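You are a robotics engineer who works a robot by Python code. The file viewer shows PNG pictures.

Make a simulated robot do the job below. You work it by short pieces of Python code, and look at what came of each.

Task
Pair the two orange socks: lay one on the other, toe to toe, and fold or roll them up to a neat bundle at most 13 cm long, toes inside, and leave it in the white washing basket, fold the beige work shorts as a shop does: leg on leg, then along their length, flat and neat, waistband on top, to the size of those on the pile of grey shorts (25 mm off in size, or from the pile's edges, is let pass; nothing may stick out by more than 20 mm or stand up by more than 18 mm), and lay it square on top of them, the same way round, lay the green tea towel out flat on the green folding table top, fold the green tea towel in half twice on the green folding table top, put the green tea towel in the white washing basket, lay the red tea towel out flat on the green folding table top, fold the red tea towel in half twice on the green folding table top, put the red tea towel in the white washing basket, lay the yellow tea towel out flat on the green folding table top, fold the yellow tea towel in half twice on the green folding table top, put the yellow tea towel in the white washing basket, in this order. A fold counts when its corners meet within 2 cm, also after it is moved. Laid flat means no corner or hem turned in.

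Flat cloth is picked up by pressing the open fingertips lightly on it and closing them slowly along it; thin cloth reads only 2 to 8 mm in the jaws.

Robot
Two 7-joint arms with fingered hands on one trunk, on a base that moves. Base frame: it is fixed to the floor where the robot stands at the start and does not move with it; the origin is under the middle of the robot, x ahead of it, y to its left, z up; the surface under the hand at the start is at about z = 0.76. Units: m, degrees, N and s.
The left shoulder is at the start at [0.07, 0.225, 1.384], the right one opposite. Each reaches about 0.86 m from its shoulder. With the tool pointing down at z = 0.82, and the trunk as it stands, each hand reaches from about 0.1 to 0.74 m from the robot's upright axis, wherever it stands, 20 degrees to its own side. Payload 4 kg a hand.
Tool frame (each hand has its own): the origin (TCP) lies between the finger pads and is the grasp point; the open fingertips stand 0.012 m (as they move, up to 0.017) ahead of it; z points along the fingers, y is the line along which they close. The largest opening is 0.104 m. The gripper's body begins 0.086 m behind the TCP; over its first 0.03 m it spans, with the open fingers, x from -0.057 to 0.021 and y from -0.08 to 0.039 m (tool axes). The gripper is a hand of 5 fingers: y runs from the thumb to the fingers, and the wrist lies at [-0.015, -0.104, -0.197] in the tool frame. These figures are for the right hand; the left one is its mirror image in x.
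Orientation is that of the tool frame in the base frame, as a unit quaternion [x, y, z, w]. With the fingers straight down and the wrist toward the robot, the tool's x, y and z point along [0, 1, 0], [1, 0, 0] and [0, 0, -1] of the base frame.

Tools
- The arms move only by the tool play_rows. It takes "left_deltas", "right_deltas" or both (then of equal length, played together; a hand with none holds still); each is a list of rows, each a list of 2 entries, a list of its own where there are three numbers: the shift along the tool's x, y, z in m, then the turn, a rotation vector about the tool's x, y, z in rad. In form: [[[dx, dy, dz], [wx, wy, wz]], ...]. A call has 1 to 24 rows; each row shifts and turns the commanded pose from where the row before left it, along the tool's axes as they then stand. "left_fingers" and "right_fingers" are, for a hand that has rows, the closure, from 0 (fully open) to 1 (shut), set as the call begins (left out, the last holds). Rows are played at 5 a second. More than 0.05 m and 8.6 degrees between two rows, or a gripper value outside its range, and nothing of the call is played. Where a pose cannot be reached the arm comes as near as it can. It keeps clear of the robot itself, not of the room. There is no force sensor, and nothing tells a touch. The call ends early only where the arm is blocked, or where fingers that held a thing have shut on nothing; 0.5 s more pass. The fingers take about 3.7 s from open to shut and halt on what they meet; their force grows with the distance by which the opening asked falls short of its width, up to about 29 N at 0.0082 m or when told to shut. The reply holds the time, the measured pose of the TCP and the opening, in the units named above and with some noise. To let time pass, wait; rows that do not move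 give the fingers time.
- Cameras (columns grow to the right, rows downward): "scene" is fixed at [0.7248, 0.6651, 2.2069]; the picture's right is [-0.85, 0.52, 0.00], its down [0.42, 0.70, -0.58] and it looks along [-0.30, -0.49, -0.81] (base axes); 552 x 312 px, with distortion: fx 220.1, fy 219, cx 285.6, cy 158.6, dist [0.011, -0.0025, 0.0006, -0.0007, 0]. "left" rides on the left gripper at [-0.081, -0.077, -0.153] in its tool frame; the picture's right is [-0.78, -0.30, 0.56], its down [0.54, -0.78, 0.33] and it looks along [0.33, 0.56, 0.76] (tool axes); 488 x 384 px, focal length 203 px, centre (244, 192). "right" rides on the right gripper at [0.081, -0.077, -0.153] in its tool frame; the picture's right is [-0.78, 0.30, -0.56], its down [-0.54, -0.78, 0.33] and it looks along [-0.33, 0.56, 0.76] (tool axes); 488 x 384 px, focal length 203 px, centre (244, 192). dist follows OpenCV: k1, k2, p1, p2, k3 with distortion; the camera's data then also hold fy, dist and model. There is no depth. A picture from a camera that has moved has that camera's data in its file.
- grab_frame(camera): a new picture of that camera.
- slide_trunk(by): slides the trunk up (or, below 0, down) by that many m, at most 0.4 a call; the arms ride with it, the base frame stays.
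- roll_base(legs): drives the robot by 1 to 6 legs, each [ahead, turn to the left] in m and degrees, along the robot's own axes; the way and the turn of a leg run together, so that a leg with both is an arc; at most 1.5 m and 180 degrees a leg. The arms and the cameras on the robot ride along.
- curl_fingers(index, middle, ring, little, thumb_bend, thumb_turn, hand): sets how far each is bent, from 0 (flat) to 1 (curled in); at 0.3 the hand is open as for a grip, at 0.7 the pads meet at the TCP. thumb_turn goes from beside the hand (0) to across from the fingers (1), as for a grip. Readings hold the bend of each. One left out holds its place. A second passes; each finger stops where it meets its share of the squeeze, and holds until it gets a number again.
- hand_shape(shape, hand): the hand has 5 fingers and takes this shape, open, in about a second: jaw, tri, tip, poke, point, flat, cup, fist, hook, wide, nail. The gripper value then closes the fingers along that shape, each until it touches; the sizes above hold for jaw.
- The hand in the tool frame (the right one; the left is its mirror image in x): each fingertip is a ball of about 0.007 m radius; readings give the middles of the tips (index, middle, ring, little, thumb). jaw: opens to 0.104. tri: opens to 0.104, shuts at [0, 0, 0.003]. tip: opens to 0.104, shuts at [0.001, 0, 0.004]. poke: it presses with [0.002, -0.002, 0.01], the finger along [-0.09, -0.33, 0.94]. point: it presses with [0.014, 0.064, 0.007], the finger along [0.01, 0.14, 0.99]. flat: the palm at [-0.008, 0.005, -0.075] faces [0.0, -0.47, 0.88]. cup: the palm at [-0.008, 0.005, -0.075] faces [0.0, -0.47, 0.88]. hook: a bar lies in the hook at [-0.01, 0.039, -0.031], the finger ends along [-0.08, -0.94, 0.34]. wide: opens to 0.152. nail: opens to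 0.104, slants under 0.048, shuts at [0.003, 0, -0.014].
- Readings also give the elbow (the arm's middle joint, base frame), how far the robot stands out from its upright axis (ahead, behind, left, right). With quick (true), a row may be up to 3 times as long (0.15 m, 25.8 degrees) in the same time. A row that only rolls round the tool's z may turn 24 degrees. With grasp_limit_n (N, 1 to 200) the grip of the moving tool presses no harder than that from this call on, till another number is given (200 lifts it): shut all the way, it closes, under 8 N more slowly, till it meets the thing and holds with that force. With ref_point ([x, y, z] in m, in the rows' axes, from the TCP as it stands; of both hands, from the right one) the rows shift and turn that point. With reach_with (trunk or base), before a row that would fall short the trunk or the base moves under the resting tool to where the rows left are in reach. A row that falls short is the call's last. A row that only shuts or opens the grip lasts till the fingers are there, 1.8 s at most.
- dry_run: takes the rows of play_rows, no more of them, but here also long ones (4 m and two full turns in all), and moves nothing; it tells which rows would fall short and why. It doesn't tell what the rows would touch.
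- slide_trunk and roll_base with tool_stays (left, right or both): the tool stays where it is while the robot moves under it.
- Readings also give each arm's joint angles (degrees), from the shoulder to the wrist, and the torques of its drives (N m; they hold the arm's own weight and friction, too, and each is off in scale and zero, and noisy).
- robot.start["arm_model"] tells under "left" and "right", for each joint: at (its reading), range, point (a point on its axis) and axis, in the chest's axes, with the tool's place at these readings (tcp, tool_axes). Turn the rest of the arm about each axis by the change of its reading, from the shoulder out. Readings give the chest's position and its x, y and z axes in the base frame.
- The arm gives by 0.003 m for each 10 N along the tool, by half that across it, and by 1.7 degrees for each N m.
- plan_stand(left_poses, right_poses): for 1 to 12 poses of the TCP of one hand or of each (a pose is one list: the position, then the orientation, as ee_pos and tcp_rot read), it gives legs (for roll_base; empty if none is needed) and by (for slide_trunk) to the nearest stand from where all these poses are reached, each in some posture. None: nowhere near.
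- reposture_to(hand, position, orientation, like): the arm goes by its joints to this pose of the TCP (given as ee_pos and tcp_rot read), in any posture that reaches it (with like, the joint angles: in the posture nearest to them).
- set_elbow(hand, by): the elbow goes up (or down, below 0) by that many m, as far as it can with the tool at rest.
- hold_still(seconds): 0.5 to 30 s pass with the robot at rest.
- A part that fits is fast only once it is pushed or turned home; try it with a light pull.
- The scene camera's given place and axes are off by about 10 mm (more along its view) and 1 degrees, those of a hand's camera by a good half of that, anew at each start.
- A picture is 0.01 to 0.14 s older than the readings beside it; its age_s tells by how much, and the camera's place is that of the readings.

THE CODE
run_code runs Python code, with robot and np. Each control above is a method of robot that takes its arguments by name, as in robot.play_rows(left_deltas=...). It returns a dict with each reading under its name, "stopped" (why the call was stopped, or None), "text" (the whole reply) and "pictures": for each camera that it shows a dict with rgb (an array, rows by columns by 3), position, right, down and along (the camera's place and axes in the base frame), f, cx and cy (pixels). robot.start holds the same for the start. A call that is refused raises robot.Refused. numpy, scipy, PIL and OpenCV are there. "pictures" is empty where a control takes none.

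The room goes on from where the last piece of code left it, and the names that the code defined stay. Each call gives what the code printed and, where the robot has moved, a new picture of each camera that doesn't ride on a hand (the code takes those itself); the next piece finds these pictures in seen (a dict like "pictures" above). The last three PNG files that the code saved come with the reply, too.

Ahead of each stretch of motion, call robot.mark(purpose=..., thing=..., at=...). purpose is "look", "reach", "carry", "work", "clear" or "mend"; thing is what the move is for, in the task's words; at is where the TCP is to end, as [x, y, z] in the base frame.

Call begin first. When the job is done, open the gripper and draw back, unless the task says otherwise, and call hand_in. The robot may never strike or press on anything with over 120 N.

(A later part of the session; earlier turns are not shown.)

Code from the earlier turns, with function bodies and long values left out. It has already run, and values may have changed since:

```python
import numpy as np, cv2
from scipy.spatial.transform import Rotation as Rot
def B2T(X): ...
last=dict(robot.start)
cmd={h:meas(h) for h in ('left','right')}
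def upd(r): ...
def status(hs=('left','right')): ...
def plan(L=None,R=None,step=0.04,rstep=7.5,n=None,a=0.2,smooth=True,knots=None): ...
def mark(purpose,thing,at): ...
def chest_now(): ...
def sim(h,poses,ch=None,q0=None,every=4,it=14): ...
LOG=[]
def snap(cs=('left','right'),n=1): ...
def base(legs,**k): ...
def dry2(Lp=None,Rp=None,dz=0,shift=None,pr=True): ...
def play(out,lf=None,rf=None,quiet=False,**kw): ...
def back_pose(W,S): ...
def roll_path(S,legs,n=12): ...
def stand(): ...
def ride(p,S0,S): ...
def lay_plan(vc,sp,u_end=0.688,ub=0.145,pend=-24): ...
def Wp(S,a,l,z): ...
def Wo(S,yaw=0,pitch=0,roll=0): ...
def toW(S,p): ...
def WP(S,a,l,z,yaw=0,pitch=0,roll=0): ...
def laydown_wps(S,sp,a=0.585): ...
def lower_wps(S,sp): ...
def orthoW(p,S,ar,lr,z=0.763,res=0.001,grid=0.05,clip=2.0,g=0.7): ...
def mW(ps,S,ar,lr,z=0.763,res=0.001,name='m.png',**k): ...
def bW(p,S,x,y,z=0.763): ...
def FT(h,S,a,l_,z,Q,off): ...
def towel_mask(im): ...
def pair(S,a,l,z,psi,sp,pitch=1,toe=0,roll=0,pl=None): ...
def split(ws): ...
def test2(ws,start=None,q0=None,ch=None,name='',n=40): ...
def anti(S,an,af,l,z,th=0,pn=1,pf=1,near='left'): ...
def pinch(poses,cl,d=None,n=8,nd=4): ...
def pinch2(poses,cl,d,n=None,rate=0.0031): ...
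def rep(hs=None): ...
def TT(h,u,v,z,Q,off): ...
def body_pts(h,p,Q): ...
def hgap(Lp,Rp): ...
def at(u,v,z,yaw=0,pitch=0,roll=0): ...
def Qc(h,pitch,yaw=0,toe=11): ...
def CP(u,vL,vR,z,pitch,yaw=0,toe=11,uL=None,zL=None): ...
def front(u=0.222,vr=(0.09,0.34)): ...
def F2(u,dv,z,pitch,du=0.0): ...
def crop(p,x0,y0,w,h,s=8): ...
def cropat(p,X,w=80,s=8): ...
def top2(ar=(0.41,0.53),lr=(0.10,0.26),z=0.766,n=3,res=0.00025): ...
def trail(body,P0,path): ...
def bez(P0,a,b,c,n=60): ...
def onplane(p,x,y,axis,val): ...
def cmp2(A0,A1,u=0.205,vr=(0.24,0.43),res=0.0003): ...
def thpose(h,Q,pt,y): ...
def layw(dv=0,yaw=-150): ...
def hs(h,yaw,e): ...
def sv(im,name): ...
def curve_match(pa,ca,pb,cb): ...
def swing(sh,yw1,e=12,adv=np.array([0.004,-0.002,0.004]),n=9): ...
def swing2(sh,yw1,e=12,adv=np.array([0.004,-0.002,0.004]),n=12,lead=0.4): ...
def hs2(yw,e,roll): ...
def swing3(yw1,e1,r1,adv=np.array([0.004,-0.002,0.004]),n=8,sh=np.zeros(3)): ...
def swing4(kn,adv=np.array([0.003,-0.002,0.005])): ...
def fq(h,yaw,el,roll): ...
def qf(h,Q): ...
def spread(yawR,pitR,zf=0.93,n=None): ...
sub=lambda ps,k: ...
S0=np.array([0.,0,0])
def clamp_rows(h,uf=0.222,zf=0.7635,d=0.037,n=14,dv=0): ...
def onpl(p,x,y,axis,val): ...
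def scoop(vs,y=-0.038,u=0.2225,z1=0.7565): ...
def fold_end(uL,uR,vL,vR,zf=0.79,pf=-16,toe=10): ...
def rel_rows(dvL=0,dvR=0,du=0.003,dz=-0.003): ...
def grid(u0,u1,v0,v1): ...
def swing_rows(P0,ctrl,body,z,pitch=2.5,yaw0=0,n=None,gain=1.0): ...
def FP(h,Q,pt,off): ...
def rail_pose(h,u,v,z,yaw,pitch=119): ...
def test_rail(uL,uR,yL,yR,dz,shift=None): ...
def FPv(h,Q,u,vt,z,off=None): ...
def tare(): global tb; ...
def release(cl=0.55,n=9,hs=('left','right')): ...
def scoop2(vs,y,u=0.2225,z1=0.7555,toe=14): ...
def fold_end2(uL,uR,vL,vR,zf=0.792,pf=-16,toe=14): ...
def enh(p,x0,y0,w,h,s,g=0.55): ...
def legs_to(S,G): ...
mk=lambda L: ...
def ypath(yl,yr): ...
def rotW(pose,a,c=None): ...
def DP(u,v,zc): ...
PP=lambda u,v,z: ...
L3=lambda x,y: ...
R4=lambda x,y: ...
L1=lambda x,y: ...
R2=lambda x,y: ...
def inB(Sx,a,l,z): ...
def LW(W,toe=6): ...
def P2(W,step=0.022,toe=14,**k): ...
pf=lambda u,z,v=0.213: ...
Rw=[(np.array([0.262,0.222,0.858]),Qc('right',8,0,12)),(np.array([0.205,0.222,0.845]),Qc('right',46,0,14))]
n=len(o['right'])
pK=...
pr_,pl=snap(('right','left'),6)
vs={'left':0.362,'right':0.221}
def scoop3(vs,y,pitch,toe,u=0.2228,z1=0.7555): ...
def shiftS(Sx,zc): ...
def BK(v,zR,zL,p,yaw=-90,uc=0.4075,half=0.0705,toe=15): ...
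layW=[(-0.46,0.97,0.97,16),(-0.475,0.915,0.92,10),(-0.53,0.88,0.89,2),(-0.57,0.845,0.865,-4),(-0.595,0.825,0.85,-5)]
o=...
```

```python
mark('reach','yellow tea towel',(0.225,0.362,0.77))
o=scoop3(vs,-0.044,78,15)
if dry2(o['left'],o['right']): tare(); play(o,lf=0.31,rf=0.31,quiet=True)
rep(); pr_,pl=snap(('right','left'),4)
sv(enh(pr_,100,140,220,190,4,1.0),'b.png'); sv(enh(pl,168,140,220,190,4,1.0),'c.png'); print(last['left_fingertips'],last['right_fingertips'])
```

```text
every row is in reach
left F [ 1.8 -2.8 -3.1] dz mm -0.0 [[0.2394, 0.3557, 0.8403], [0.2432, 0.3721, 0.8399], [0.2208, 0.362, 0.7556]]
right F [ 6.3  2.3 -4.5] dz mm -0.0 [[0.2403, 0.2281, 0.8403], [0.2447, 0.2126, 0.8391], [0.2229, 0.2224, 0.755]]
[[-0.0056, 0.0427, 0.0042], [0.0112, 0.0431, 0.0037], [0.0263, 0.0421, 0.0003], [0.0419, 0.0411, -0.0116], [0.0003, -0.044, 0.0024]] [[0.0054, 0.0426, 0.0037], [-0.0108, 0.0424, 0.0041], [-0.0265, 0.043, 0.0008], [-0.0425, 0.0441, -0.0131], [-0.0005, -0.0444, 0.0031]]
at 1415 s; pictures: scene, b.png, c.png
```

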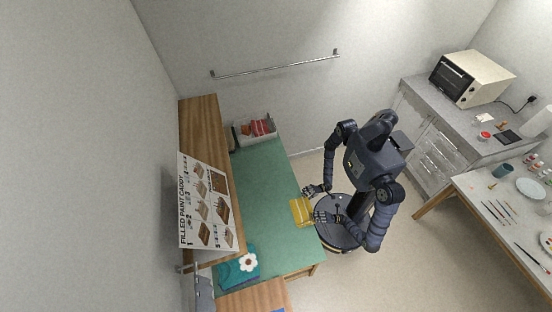

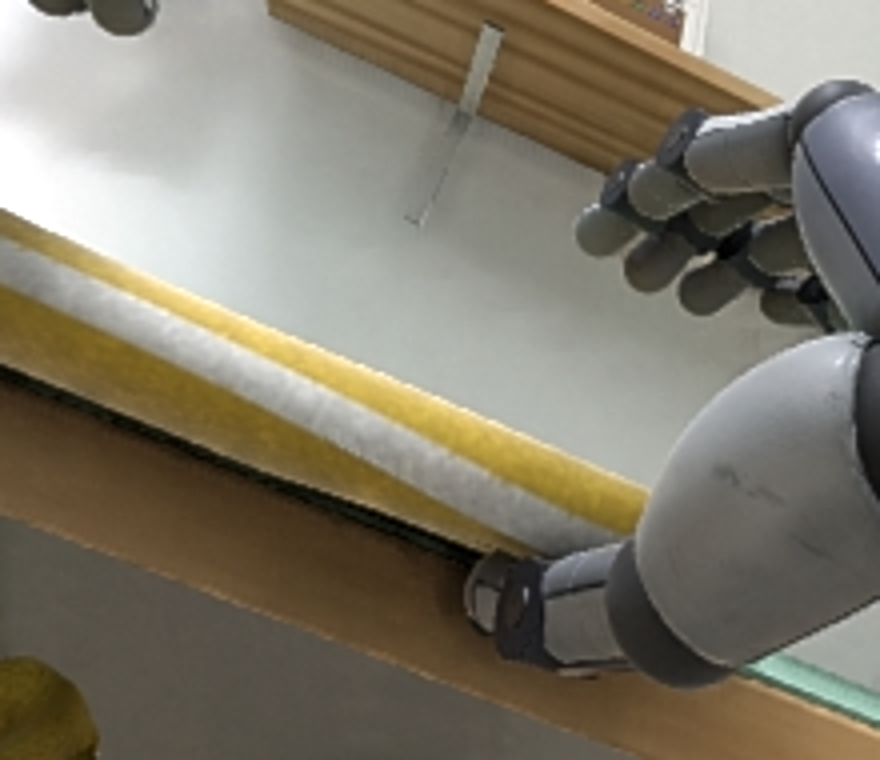

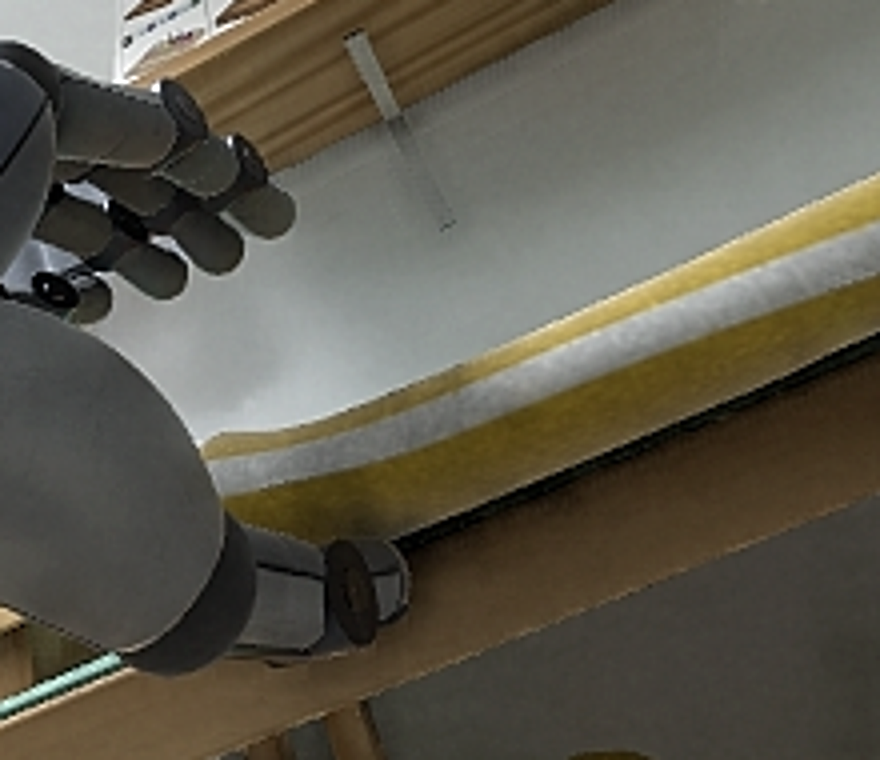

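```python
pinch2({h:cmd[h] for h in vs},{h:1.0 for h in vs},{h:-0.031 for h in vs},n=15,rate=0.003)
rep(); pr_,pl,ps=snap(('right','left','scene'),4)
sv(enh(pr_,100,120,220,190,4,1.0),'b.png'); sv(enh(pl,168,120,220,190,4,1.0),'c.png'); mW([ps],S0,(0.15,0.40),(0.12,0.46),0.767,0.0005); status()
```

```text
left F [ 0.2 -1.6 -7. ] dz mm 1.5 [[0.2234, 0.3546, 0.7721], [0.2273, 0.3665, 0.7728], [0.2219, 0.3608, 0.7586]]
right F [ 7.   1.7 -9.8] dz mm 1.0 [[0.2241, 0.2309, 0.7722], [0.2312, 0.2138, 0.7711], [0.2226, 0.2238, 0.7575]]
left T [0.2213 0.3616 0.7703] ypr [ -0.   78.1 -14.9] err mm [-0.4 -1.2  1.5] gap 0.0 elbow [0.012 0.632 0.94 ] q [15.6, 24.8, -101.8, 71.1, -102.0, -99.3, 139.2]
right T [0.2218 0.2229 0.7698] ypr [-0.3 78.  15.3] err mm [0.1 2.7 1. ] gap 0.0 elbow [-0.068 -0.046  0.925] q [-1.3, 22.2, -71.5, 70.3, -124.6, -83.6, 145.2]
 t 1419.0 base [-0.0618, 0.3095, -14.2] chest [-0.1368  0.2858  1.2375] stopped None
at 1419 s; pictures: scene, b.png, c.png, m.png
```

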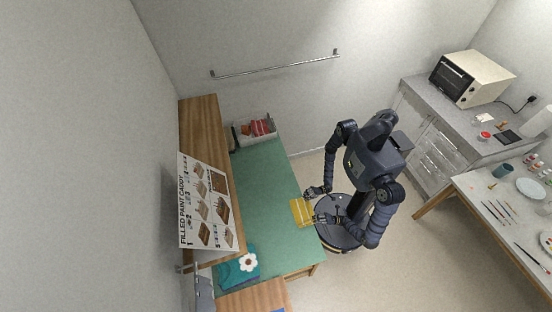

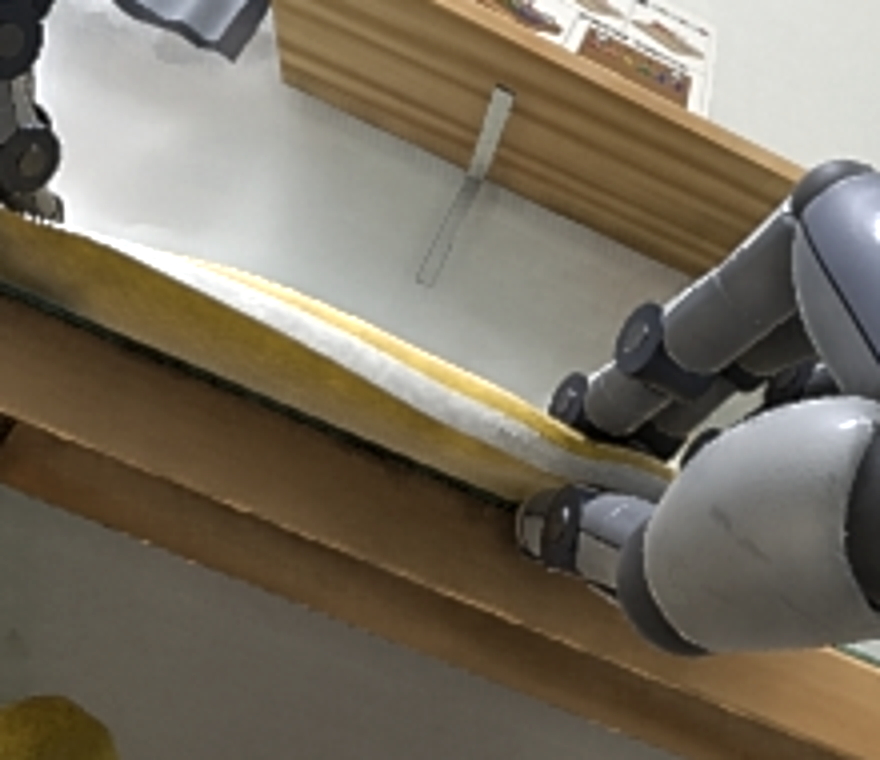

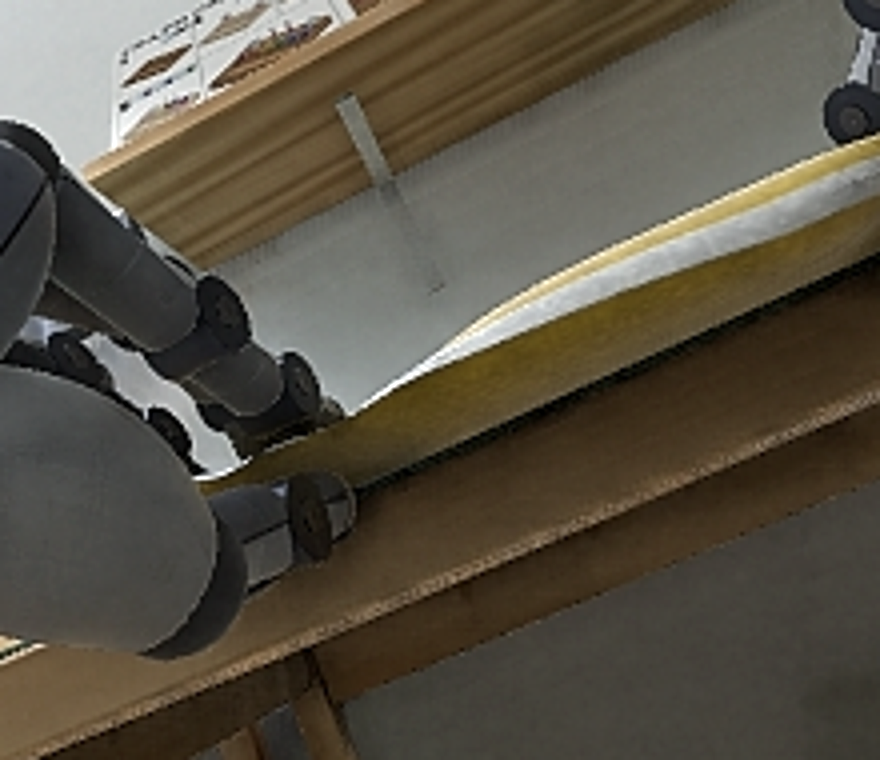

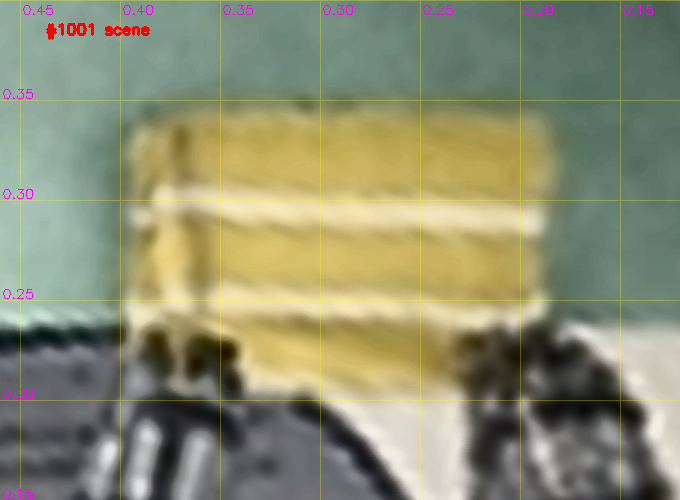

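```python
vL,vR=0.362,0.2215
mark('carry','yellow tea towel',(0.478,-0.595,0.85))
o=P2([(0.224,0.792,70),(0.245,0.835,52),(0.285,0.878,32),(0.315,0.915,16),(0.33,0.945,6)],step=0.025,toe=15)
if dry2(o['left'],o['right']): play(o,quiet=True)
pr_,pl,ps=snap(('right','left','scene'),6)
sv(enh(pr_,0,130,338,254,3,0.9),'b.png'); sv(enh(pl,150,130,338,254,3,0.9),'c.png'); sv(enh(ps,260,170,80,80,10,0.9),'a.png')
```

```text
every row is in reach
at 1423 s; pictures: scene, b.png, c.png, a.png
```

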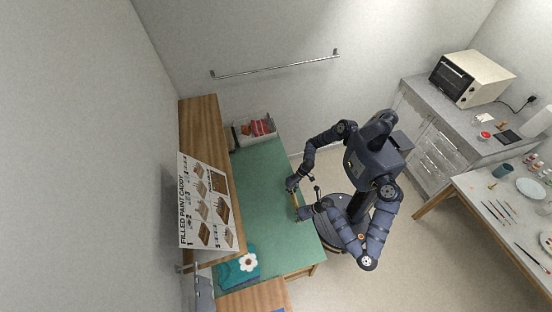

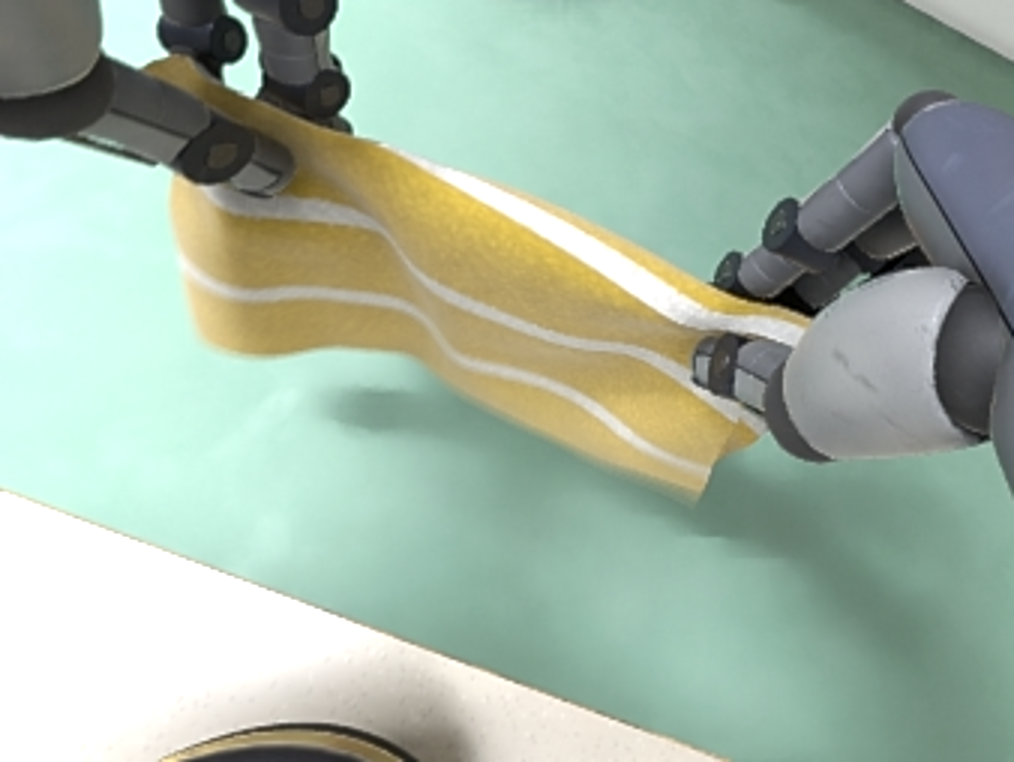

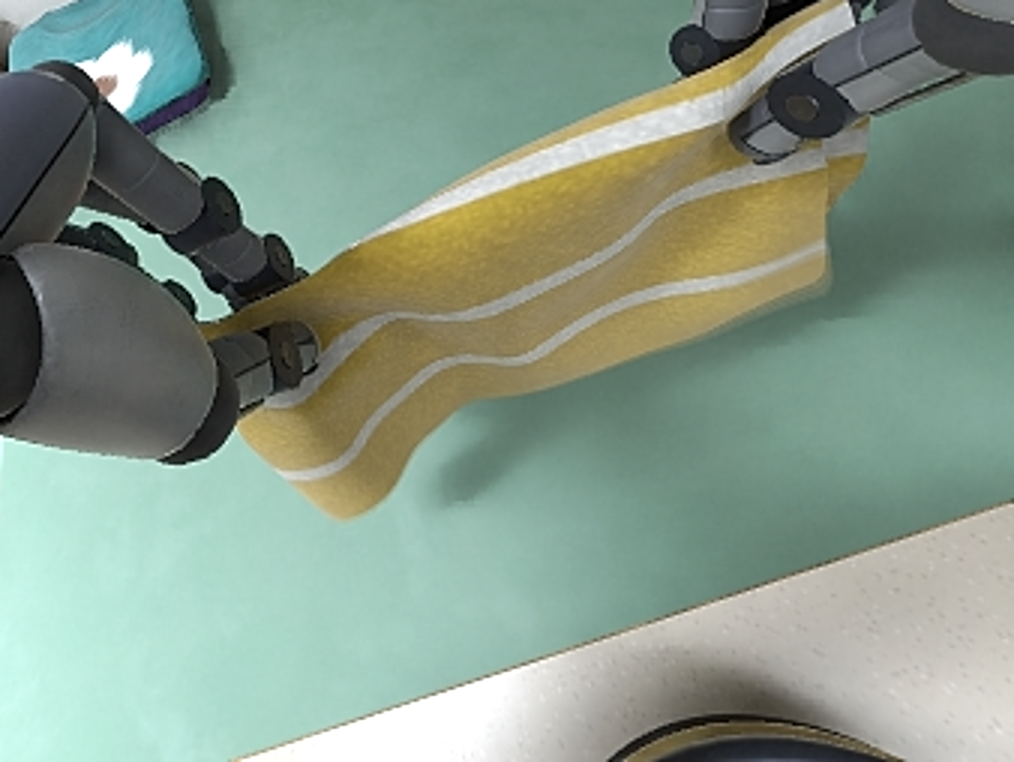

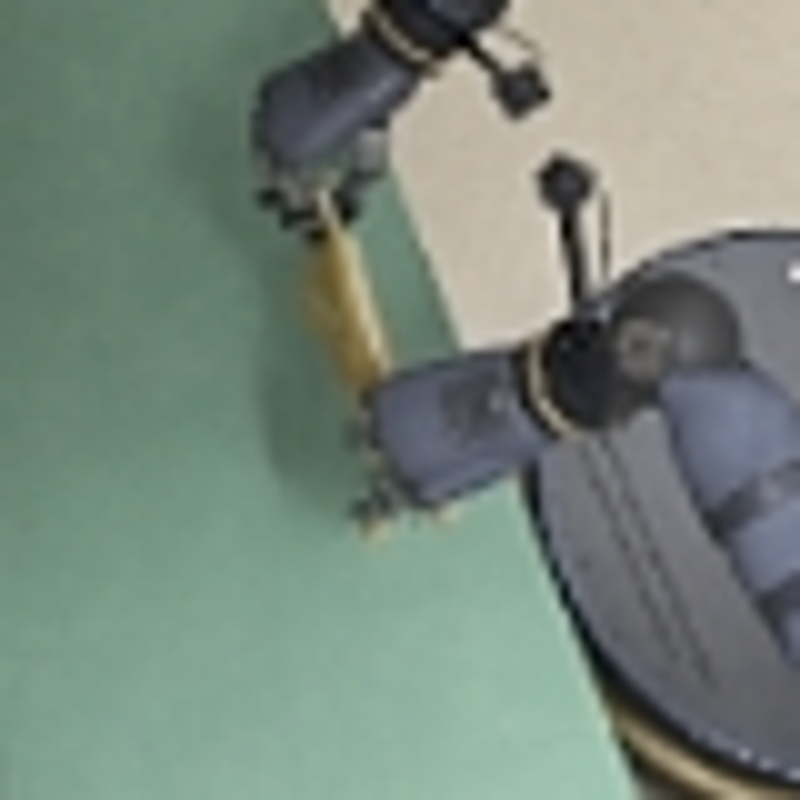

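```python
pRs=LOG[889]
for x,y in ((14,131),(35,133),(5,135),(50,145)): print([onpl(pRs,x,y,0,u).round(3).tolist() for u in (0.47,0.51)])
layW=[(-0.335,0.91,0.91,8),(-0.39,0.895,0.897,2),(-0.45,0.878,0.882,-5),(-0.51,0.858,0.868,-9),(-0.56,0.838,0.855,-8),(-0.595,0.825,0.848,-5)]
for Sx in ((0.07,-0.02,-62),(0.07,0.0,-58),(0.07,-0.04,-56)):
    zc=1.28
    c,C=chest_now(); sh=shiftS(Sx,zc); tf=lambda P:(C@sh[1].T@(P[0]-sh[0])+c,C@sh[1].T@P[1])
    a=[BK(*w) for w in layW]
    o=plan([tf(x[0]) for x in a],[tf(x[1]) for x in a],step=0.03)
    print(Sx,zc,len(o['left']),'rel',(tf(a[0][0])[0]-c).round(2),(tf(a[0][1])[0]-c).round(2),(tf(a[-1][0])[0]-c).round(2),(tf(a[-1][1])[0]-c).round(2)); dry2(o['left'],o['right'])
    for h in o: sim(h,o[h],every=8)
    print(legs_to(stand(),Sx))
```

```text
[[0.47, -0.522, 0.821], [0.51, -0.545, 0.806]]
[[0.47, -0.555, 0.824], [0.51, -0.581, 0.809]]
[[0.47, -0.511, 0.809], [0.51, -0.533, 0.793]]
[[0.47, -0.59, 0.801], [0.51, -0.618, 0.784]]
(0.07, -0.02, -62) 1.28 26 rel [ 0.47  0.21 -0.37] [ 0.4   0.09 -0.37] [ 0.7   0.09 -0.43] [ 0.63 -0.03 -0.45]
   every row is in reach
0 [0.33 0.37 0.94] [ -0.   6. -15.] err 0.000 [ 53.  45. -75. 130.  22. -75.  86.] elb [0.13 0.73 1.09] wr [0.21 0.43 1.12]
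8 [0.33 0.49 0.88] [-23.   8. -15.] err 0.000 [ 48.  70. -78. 116.  48. -26.  42.] elb [0.03 0.81 1.15] wr [0.24 0.6  1.05]
16 [0.45 0.44 0.84] [-28.  -6. -15.] err 0.000 [ 58.  40. -75.  80.  75. -46.  13.] elb [0.16 0.71 1.1 ] wr [0.41 0.53 1.03]
24 [0.56 0.38 0.81] [-28.  -5. -15.] err 0.000 [ 61.  10. -63.  30.  82. -48. -17.] elb [0.23 0.55 1.09] wr [0.51 0.48 1.  ]
25 [0.56 0.38 0.81] [-28.  -5. -15.] err 0.000 [ 61.   9. -62.  29.  81. -48. -18.] elb [0.23 0.54 1.09] wr [0.52 0.48 1.  ]
0 [0.33 0.23 0.94] [-0.  6. 15.] err 0.000 [ 25.  28. -45. 129.  12. -87.  62.] elb [ 0.07 -0.08  0.98] wr [0.2  0.16 1.12]
8 [0.27 0.37 0.88] [-22.   8.  15.] err 0.000 [ 11.  -4. -61. 111. -35. -97.  76.] elb [0.01 0.1  0.92] wr [0.12 0.35 1.05]
16 [0.38 0.31 0.83] [-28.  -6.  15.] err 0.000 [ 20.  -3. -42.  94. -14. -88.  74.] elb [0.06 0.09 0.93] wr [0.28 0.3  1.03]
24 [0.49 0.25 0.78] [-28.  -5.  15.] err 0.000 [ 37.   5. -46.  69.   3. -69.  77.] elb [0.14 0.05 0.98] wr [0.39 0.24 0.98]
25 [0.5  0.25 0.78] [-28.  -5.  15.] err 0.000 [ 37.   5. -47.  68.   3. -69.  78.] elb [0.14 0.04 0.98] wr [0.39 0.23 0.98]
[[0.07896363354518339, -62.02334635296829], [0.30235589999827606, 0.0]]
(0.07, 0.0, -58) 1.28 24 rel [ 0.5   0.17 -0.37] [ 0.43  0.05 -0.37] [ 0.72  0.03 -0.43] [ 0.65 -0.09 -0.45]
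   left hand would fall short: row 21, 22, 23 (row 21: the arm is stretched; short by 0.005 m and 0.0 degrees; the last pose is in reach with the trunk moved by -0.1 m; with reach_with the robot looks for a place from which the rows are in reach)
0 [0.33 0.37 0.94] [ -0.   6. -15.] err 0.000 [ 53.  45. -75. 130.  22. -75.  86.] elb [0.13 0.73 1.09] wr [0.21 0.43 1.12]
8 [0.35 0.45 0.88] [-27.   8. -15.] err 0.000 [ 52.  62. -80. 112.  52. -29.  37.] elb [0.07 0.79 1.13] wr [0.27 0.57 1.05]
16 [0.5  0.37 0.83] [-32.  -8. -15.] err 0.000 [ 61.  25. -75.  61.  80. -49.   4.] elb [0.21 0.63 1.09] wr [0.46 0.47 1.03]
20 [0.57 0.33 0.81] [-32.  -7. -15.] err 0.033 [ 68.  -7. -61.   4.  89. -49. -34.] elb [0.24 0.45 1.13] wr [0.53 0.41 1.01]
21 [0.58 0.32 0.81] [-32.  -6. -15.] err 0.018 [ 67.  -6. -62.   4.  89. -48. -33.] elb [0.24 0.46 1.12] wr [0.52 0.42 1.  ]
22 [0.58 0.32 0.81] [-32.  -5. -15.] err 0.025 [ 67.  -7. -62.   4.  89. -47. -33.] elb [0.24 0.45 1.12] wr [0.52 0.42 1.  ]
23 [0.58 0.32 0.81] [-32.  -5. -15.] err 0.027 [ 67.  -7. -62.   4.  90. -47. -33.] elb [0.24 0.45 1.12] wr [0.52 0.42 1.  ]
0 [0.33 0.23 0.94] [-0.  6. 15.] err 0.000 [ 25.  28. -45. 129.  12. -87.  62.] elb [ 0.07 -0.08  0.98] wr [0.2  0.16 1.12]
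8 [0.29 0.33 0.88] [-27.   8.  15.] err 0.000 [ 11.  -2. -57. 111. -35. -98.  78.] elb [0.01 0.09 0.92] wr [0.15 0.33 1.05]
16 [0.42 0.25 0.82] [-32.  -8.  15.] err 0.000 [ 23.   2. -35.  91.  -7. -85.  72.] elb [0.08 0.06 0.94] wr [0.32 0.24 1.02]
23 [0.51 0.2  0.78] [-32.  -5.  15.] err 0.000 [ 35.   8. -40.  69.   2. -69.  75.] elb [0.13 0.03 0.98] wr [0.4  0.19 0.98]
[[0.05090067871491576, -58.02334635296829], [0.30898786504261777, 0.0]]
(0.07, -0.04, -56) 1.28 24 rel [ 0.47  0.17 -0.37] [ 0.39  0.06 -0.37] [ 0.69  0.03 -0.43] [ 0.61 -0.09 -0.45]
   every row is in reach
0 [0.33 0.37 0.94] [ -0.   6. -15.] err 0.000 [ 53.  45. -75. 130.  22. -75.  86.] elb [0.13 0.73 1.09] wr [0.21 0.43 1.12]
8 [0.33 0.46 0.88] [-28.   8. -15.] err 0.000 [ 50.  65. -79. 116.  50. -29.  38.] elb [0.06 0.8  1.14] wr [0.25 0.58 1.05]
16 [0.46 0.37 0.83] [-34.  -7. -15.] err 0.000 [ 60.  30. -76.  72.  77. -49.   8.] elb [0.19 0.66 1.09] wr [0.43 0.47 1.03]
23 [0.55 0.31 0.81] [-34.  -5. -15.] err 0.000 [ 63.   1. -63.  22.  83. -48. -22.] elb [0.23 0.5  1.1 ] wr [0.52 0.42 1.  ]
0 [0.33 0.23 0.94] [-0.  6. 15.] err 0.000 [ 25.  28. -45. 129.  12. -87.  62.] elb [ 0.07 -0.08  0.98] wr [0.2  0.16 1.12]
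8 [0.26 0.34 0.88] [-28.   8.  15.] err 0.000 [  5.  -4. -58. 114. -42. -98.  76.] elb [-0.03  0.1   0.91] wr [0.11 0.34 1.05]
16 [0.39 0.26 0.82] [-34.  -8.  15.] err 0.000 [ 16.  -0. -34.  98. -14. -88.  72.] elb [0.04 0.07 0.93] wr [0.28 0.25 1.02]
23 [0.47 0.2  0.78] [-34.  -5.  15.] err 0.000 [ 28.   8. -37.  79.  -3. -74.  75.] elb [0.1  0.03 0.96] wr [0.36 0.19 0.98]
[[-0.024400086844046598, -56.02334635296829], [0.4060906198384113, 0.0]]
at 1423 s; pictures: scene
```

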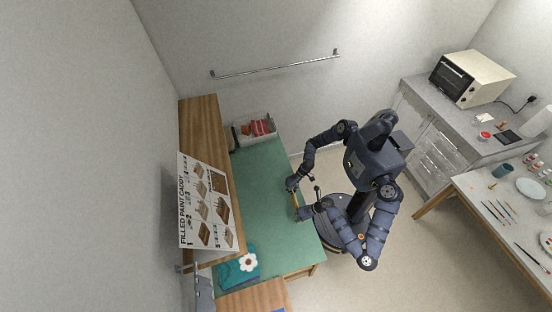

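```python
SB=(0.07,-0.025,-62); c,C=chest_now(); sh=shiftS(SB,c[2]); tf=lambda P:(C@sh[1].T@(P[0]-sh[0])+c,C@sh[1].T@P[1])
a=[BK(*w) for w in layW]
o=plan([tf(x[0]) for x in a],[tf(x[1]) for x in a],step=0.03); ok=dry2(o['left'],o['right'])
a0=BK(-0.32,0.915,0.915,8); oc=plan([tf(a0[0])],[tf(a0[1])],step=0.03,rstep=6); print(len(oc['left']),hgap(oc['left'],oc['right']),[round(float(np.linalg.norm(x[0]-y[0])),4) for x,y in zip(oc['left'],oc['right'])]); ok2=dry2(oc['left'],oc['right'])
legs=legs_to(stand(),SB); print(legs)
relL=tf(a0[0])[0]-c
for s in roll_path(stand(),legs,4): print(s.round(3),inB(s,relL[0],relL[1],0)[:2].round(2))
```

```text
every row is in reach
8 0.016794042322003985 [0.1398, 0.1381, 0.1369, 0.1366, 0.1371, 0.1384, 0.1402, 0.141]
   every row is in reach
[[0.07417729904180784, -62.02334635296829], [0.31067549858815285, 0.0]]
[-0.136  0.286  0.023] [0.32 0.51]
[ -0.118   0.283 -15.482] [0.38 0.38]
[ -0.101   0.276 -30.988] [0.4  0.23]
[ -0.087   0.264 -46.494] [0.39 0.09]
[ -0.076   0.249 -62.   ] [ 0.33 -0.05]
[ -0.039   0.181 -62.   ] [ 0.37 -0.11]
[ -0.003   0.112 -62.   ] [ 0.41 -0.18]
[  0.034   0.043 -62.   ] [ 0.44 -0.25]
[  0.07   -0.025 -62.   ] [ 0.48 -0.32]
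at 1423 s; pictures: scene
```

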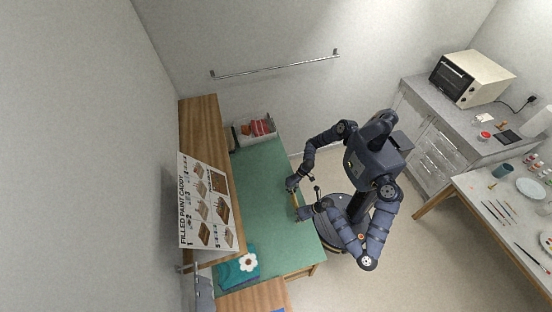

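```python
play(oc,quiet=True)
base(legs)
pr_,pl,ps=snap(('right','left','scene'),6)
sv(enh(pr_,0,0,488,384,2,0.85),'b.png'); sv(enh(pl,0,0,488,384,2,0.85),'c.png'); mW([pl,pr_],S0,(0.22,0.60),(-0.68,-0.30),0.836,0.0007)
```

```text
left T [ 0.447  -0.2659  0.9153] ypr [-89.8   7.9 -14.9] err mm [0. 0. 0.] gap 0.0 elbow [0.59  0.146 1.188] q [57.9, 76.2, -84.4, 120.6, 64.6, -25.3, 27.3]
right T [ 0.3092 -0.2665  0.915 ] ypr [-90.1   7.8  15. ] err mm [0. 0. 0.] gap 0.0 elbow [-0.013 -0.24   0.944] q [24.8, -5.7, -73.1, 110.2, -27.4, -115.1, 91.4]
 t 1434.1 base [0.0453, 0.0151, -76.3] chest [0.0407 0.0289 1.2378] stopped stopped in leg 2: the robot was blocked (the scanner: something stands in an arm's way); the commanded pose is now the measured one
base T [0.0402 0.0258] -62.0
at 1434 s; pictures: scene, b.png, c.png, m.png
```

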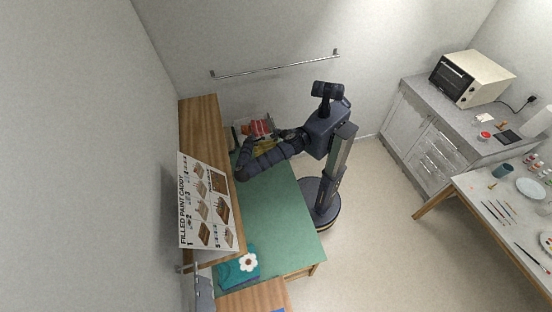

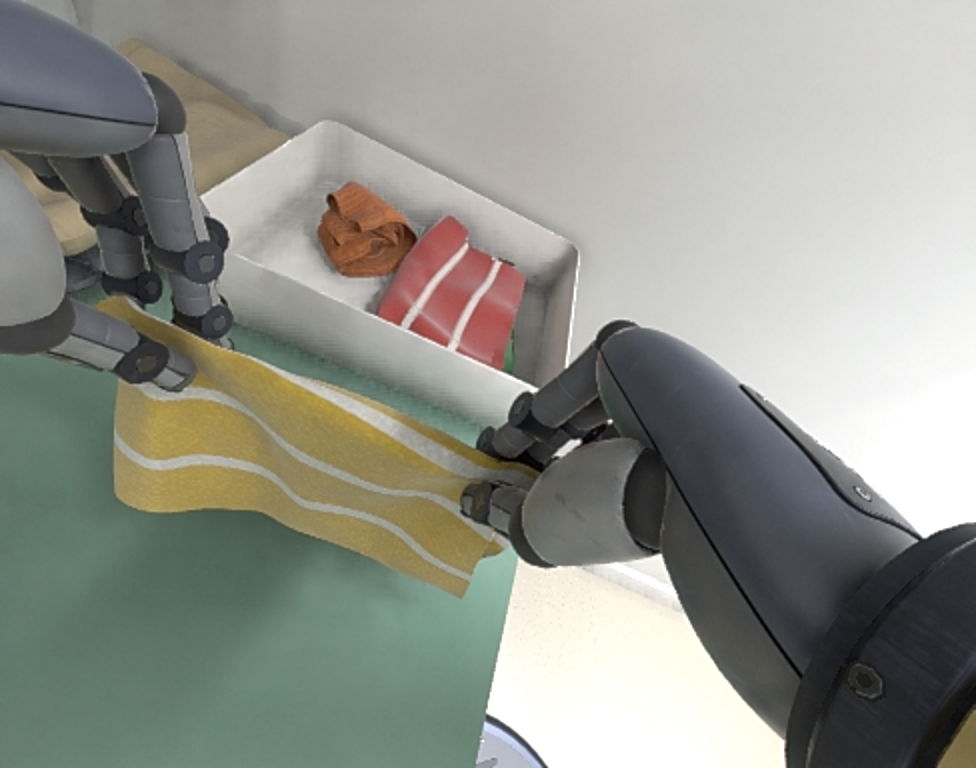

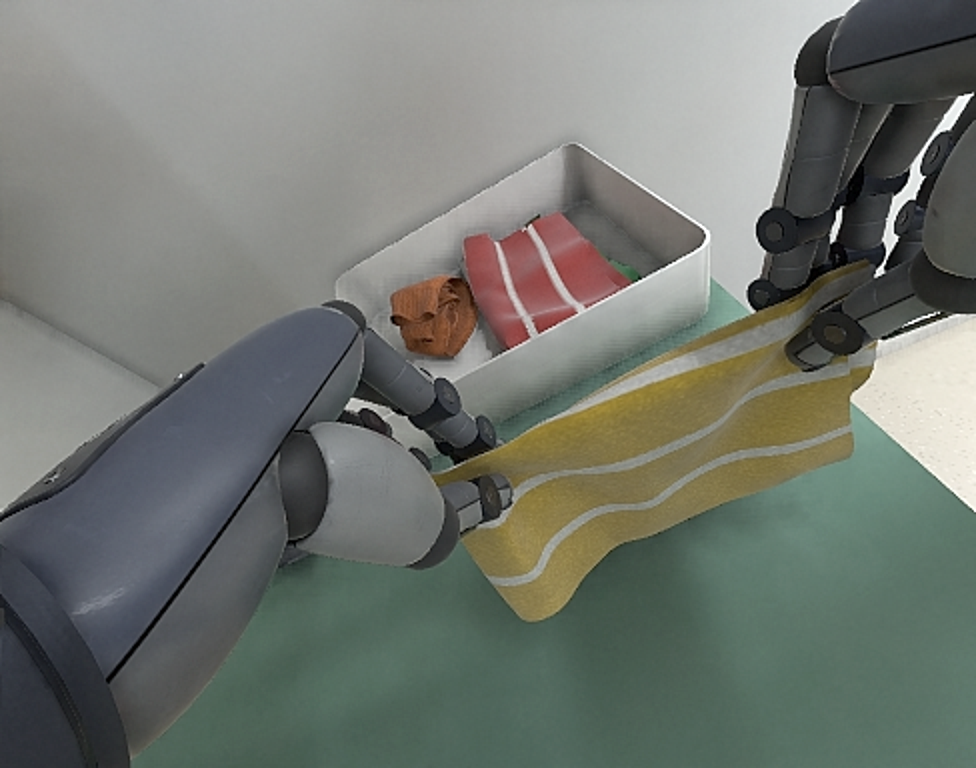

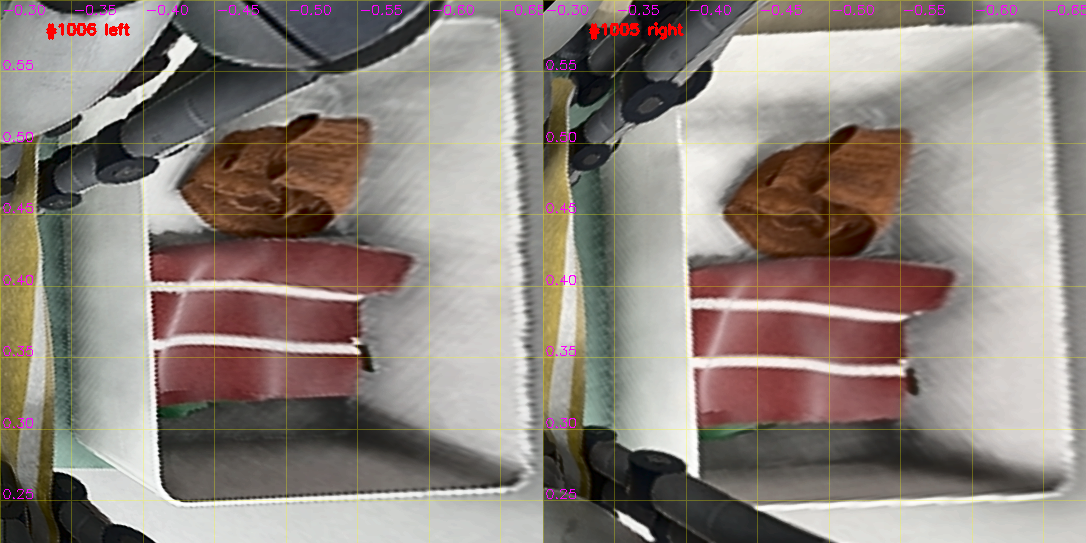

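```python
for endv,uc in ((-0.595,0.4075),(-0.58,0.40)):
    layW=[(-0.33,0.908,0.908,8),(-0.39,0.895,0.897,2),(-0.45,0.878,0.882,-5),(-0.51,0.858,0.868,-9),((endv-0.51)/2-0.005,0.838,0.855,-8),(endv,0.825,0.848,-5)]
    a=[BK(*w,uc=uc,half=0.07) for w in layW]
    o=plan([x[0] for x in a],[x[1] for x in a],step=0.03); print(endv,len(o['left'])); dry2(o['left'],o['right'])
for h in o: sim(h,o[h],every=2)
print(robot.start['arm_model']['left'] if False else [j['range'] for j in robot.start['arm_model']['left']['joints']] if isinstance(robot.start['arm_model']['left'],dict) and 'joints' in robot.start['arm_model']['left'] else '')
```

```text
-0.595 15
   left hand would fall short: row 13, 14, 15 (row 13: the arm is stretched; short by 0.019 m and 1.0 degrees; the last pose is in reach with the trunk moved by -0.15 m; with reach_with the robot looks for a place from which the rows are in reach)
-0.58 14
   left hand would fall short: row 13, 14 (row 13: the arm is stretched; short by 0.012 m and 1.0 degrees; the last pose is in reach with the trunk moved by -0.05 m; with reach_with the robot looks for a place from which the rows are in reach)
0 [ 0.45 -0.27  0.91] [-90.   8. -15.] err 0.000 [ 57.  75. -83. 120.  66. -26.  26.] elb [0.59 0.14 1.18] wr [ 0.51 -0.14  1.09]
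2 [ 0.47 -0.31  0.91] [-90.   8. -15.] err 0.000 [ 57.  69. -80. 111.  73. -28.  19.] elb [0.59 0.11 1.17] wr [ 0.53 -0.18  1.08]
4 [ 0.47 -0.37  0.9 ] [-90.   4. -15.] err 0.000 [ 59.  58. -77. 100.  76. -36.  16.] elb [0.59 0.05 1.14] wr [ 0.54 -0.25  1.08]
6 [ 0.47 -0.42  0.89] [-90.  -2. -15.] err 0.000 [ 62.  45. -76.  84.  80. -45.  11.] elb [ 0.57 -0.02  1.13] wr [ 0.54 -0.32  1.08]
8 [ 0.47 -0.48  0.88] [-90.  -7. -15.] err 0.000 [ 65.  31. -74.  64.  83. -52.   4.] elb [ 0.53 -0.09  1.12] wr [ 0.54 -0.4   1.07]
10 [ 0.47 -0.54  0.86] [-90.  -8. -15.] err 0.000 [ 67.  15. -70.  37.  85. -54. -10.] elb [ 0.47 -0.16  1.12] wr [ 0.54 -0.46  1.06]
12 [ 0.47 -0.57  0.85] [-90.  -6. -15.] err 0.012 [ 69.   4. -64.  17.  88. -51. -24.] elb [ 0.42 -0.2   1.13] wr [ 0.53 -0.48  1.04]
13 [ 0.47 -0.58  0.85] [-90.  -5. -15.] err 0.017 [ 68.   5. -64.  18.  87. -51. -23.] elb [ 0.43 -0.2   1.12] wr [ 0.53 -0.48  1.04]
0 [ 0.31 -0.27  0.91] [-90.   8.  15.] err 0.000 [  20.   -8.  -69.  110.  -33. -111.   85.] elb [-0.02 -0.21  0.93] wr [ 0.25 -0.14  1.09]
2 [ 0.33 -0.31  0.91] [-90.   8.  15.] err 0.000 [  16.  -10.  -59.  105.  -36. -103.   78.] elb [-0.01 -0.19  0.93] wr [ 0.26 -0.18  1.08]
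4 [ 0.33 -0.37  0.9 ] [-90.   4.  15.] err 0.000 [ 20.  -9. -50. 102. -29. -97.  74.] elb [-0.01 -0.21  0.94] wr [ 0.26 -0.25  1.08]
6 [ 0.33 -0.43  0.89] [-90.  -2.  15.] err 0.000 [ 26.  -6. -42.  95. -15. -94.  73.] elb [-0.01 -0.25  0.95] wr [ 0.26 -0.33  1.08]
8 [ 0.33 -0.48  0.87] [-90.  -7.  15.] err 0.000 [ 33.  -2. -39.  84.  -3. -88.  73.] elb [-0.01 -0.3   0.97] wr [ 0.26 -0.4   1.07]
10 [ 0.33 -0.54  0.84] [-90.  -8.  15.] err 0.000 [ 40.   1. -40.  72.   4. -79.  72.] elb [-0.01 -0.33  0.99] wr [ 0.26 -0.46  1.04]
12 [ 0.33 -0.58  0.83] [-90.  -5.  15.] err 0.000 [ 44.   2. -44.  63.   6. -71.  74.] elb [-0.01 -0.35  1.01] wr [ 0.26 -0.49  1.02]
13 [ 0.33 -0.58  0.82] [-90.  -5.  15.] err 0.000 [ 45.   3. -45.  62.   7. -70.  74.] elb [-0.01 -0.35  1.01] wr [ 0.26 -0.49  1.02]
at 1434 s; pictures: scene
```

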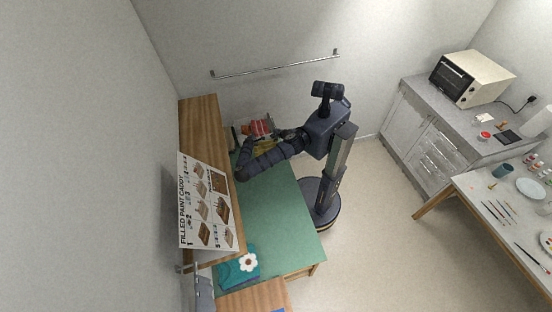

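```python
r=upd(robot.set_elbow(hand='left',by=-0.15)); status(['left'])
if B2T(last['left_elbow'])[0]<0.55:
    base([[0.06,0]])
pr_,pl=snap(('right','left'),6)
sv(enh(pr_,0,0,488,384,2,0.85),'b.png'); sv(enh(pl,0,0,488,384,2,0.85),'c.png'); mW([pl,pr_],S0,(0.22,0.60),(-0.68,-0.30),0.79,0.0007)
```

```text
left T [ 0.4471 -0.2657  0.9149] ypr [-89.6   7.9 -15. ] err mm [ 0.   0.2 -0.4] gap 0.0 elbow [0.519 0.171 1.041] q [2.6, 53.9, -13.1, 120.5, 64.7, -54.4, 6.1]
 t 1436.3 base [0.0453, 0.0151, -76.3] chest [0.0407 0.029  1.2383] stopped None
left T [ 0.4743 -0.3179  0.9158] ypr [-89.8   7.9 -14.9] err mm [0. 0. 0.] gap 0.0 elbow [0.547 0.118 1.042] q [2.8, 54.0, -13.2, 120.5, 64.7, -54.4, 6.2]
right T [ 0.3368 -0.3185  0.9154] ypr [-90.1   7.8  15.1] err mm [0. 0. 0.] gap 0.0 elbow [ 0.015 -0.292  0.944] q [24.8, -5.7, -73.1, 110.1, -27.4, -115.0, 91.4]
 t 1437.9 base [0.0625, -0.0414, -76.4] chest [ 0.0679 -0.0225  1.2383] stopped None
base T [ 0.0708 -0.0247] -62.10000000000001
at 1439 s; pictures: scene, b.png, c.png, m.png
```

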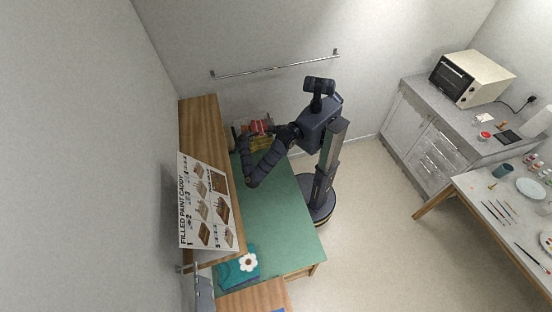

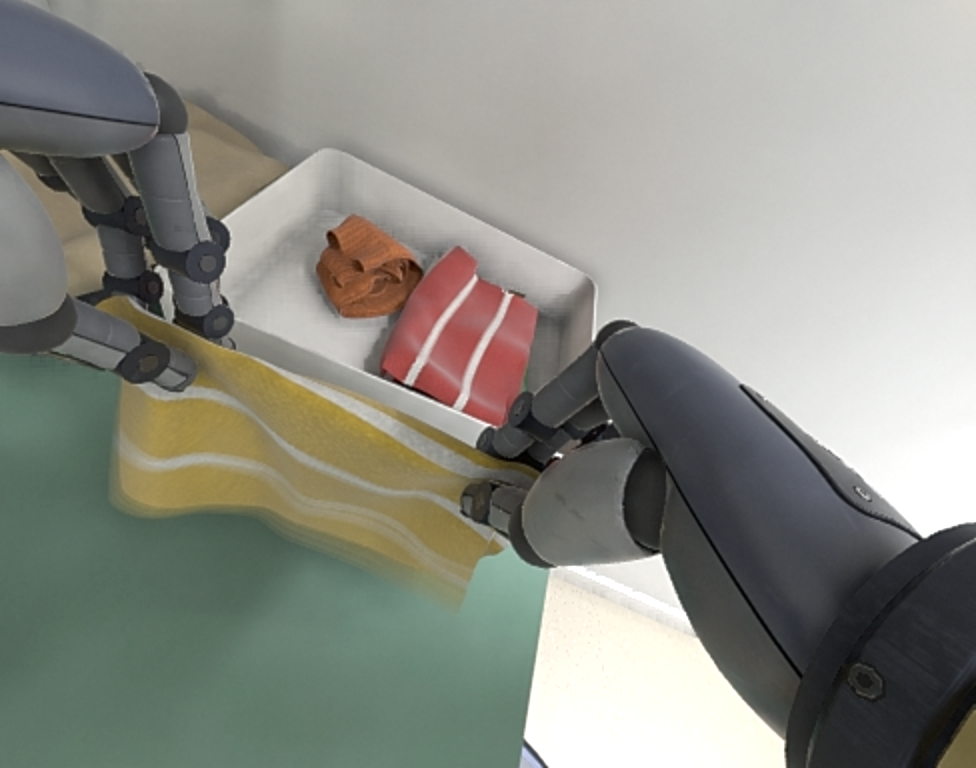

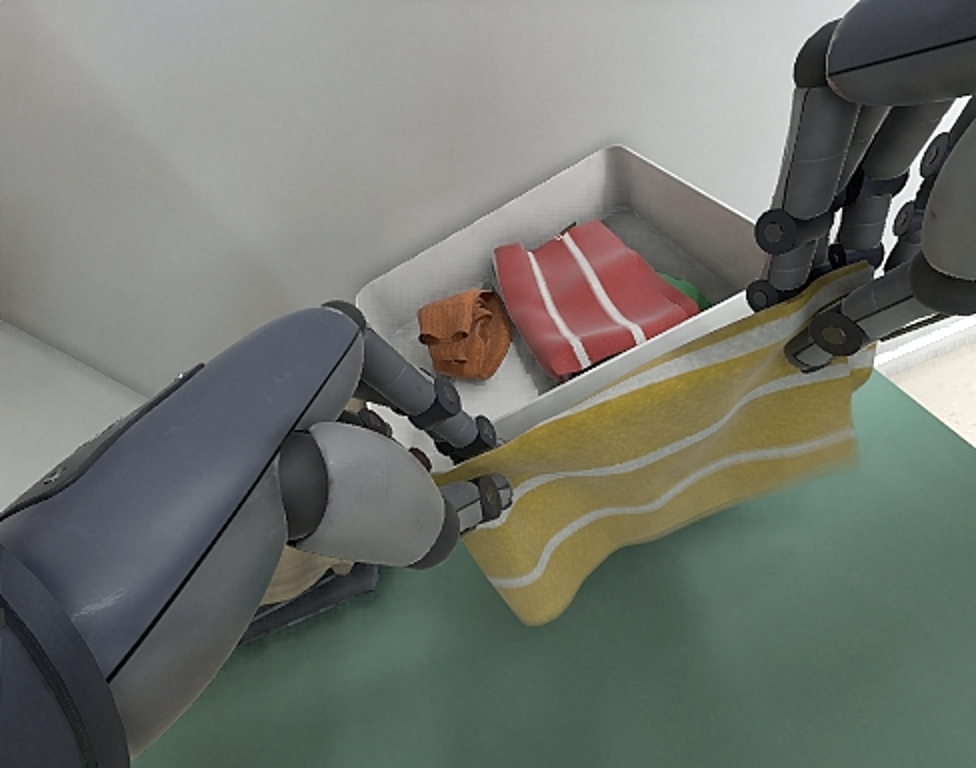

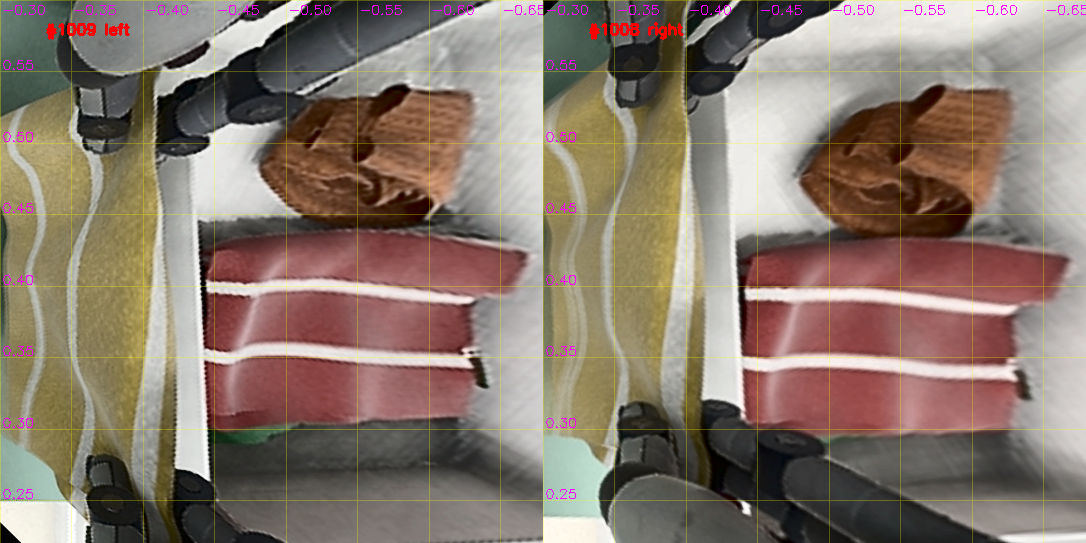

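```python
layW=[(-0.39,0.897,0.897,3),(-0.45,0.88,0.882,-4),(-0.485,0.868,0.872,-8),(-0.52,0.856,0.864,-9),(-0.56,0.838,0.853,-8),(-0.595,0.822,0.845,-5)]
a=[BK(*w,uc=0.406,half=0.0695) for w in layW]
oall=plan([x[0] for x in a],[x[1] for x in a],step=0.03); ok=dry2(oall['left'],oall['right']); sim('left',oall['left'],every=3)
o=plan([x[0] for x in a[:3]],[x[1] for x in a[:3]],step=0.022)
if ok and dry2(o['left'],o['right']): play(o)
pr_,pl=snap(('right','left'),6)
sv(enh(pr_,0,60,400,324,2,0.85),'b.png'); sv(enh(pl,88,60,400,324,2,0.85),'c.png')
```

```text
every row is in reach
0 [ 0.47 -0.32  0.91] [-90.   8. -15.] err 0.000 [  5.  53. -15. 120.  64. -55.   7.] elb [0.55 0.11 1.04] wr [ 0.54 -0.19  1.09]
3 [ 0.48 -0.39  0.9 ] [-90.   3. -15.] err 0.000 [ 22.  44. -27. 107.  60. -62.   7.] elb [0.55 0.03 1.02] wr [ 0.54 -0.28  1.08]
6 [ 0.48 -0.47  0.88] [-90.  -6. -15.] err 0.000 [ 40.  31. -39.  84.  59. -69.   6.] elb [ 0.53 -0.08  1.03] wr [ 0.54 -0.39  1.07]
9 [ 0.48 -0.55  0.86] [-90.  -8. -15.] err 0.000 [ 52.  19. -45.  58.  60. -65.  -2.] elb [ 0.5  -0.16  1.05] wr [ 0.54 -0.47  1.06]
12 [ 0.48 -0.6   0.84] [-90.  -5. -15.] err 0.000 [ 57.  11. -45.  41.  63. -57. -11.] elb [ 0.48 -0.21  1.07] wr [ 0.54 -0.51  1.04]
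   every row is in reach
left T [ 0.4754 -0.4856  0.8712] ypr [-90.   -7.9 -15.2] err mm [-0.1 -0.6 -0.8] gap 0.0 elbow [ 0.518 -0.102  1.022] q [40.9, 26.3, -35.6, 79.2, 55.4, -72.5, 3.5]
right T [ 0.3375 -0.4862  0.8677] ypr [-89.8  -7.9  14.9] err mm [ 1.  -1.2 -0.3] gap 0.0 elbow [-0.023 -0.376  0.975] q [35.0, 6.4, -52.5, 95.1, 4.6, -93.9, 85.5]
 t 1442.3 base [0.0625, -0.0414, -76.4] chest [ 0.0686 -0.024   1.2386] stopped None
at 1443 s; pictures: scene, b.png, c.png
```

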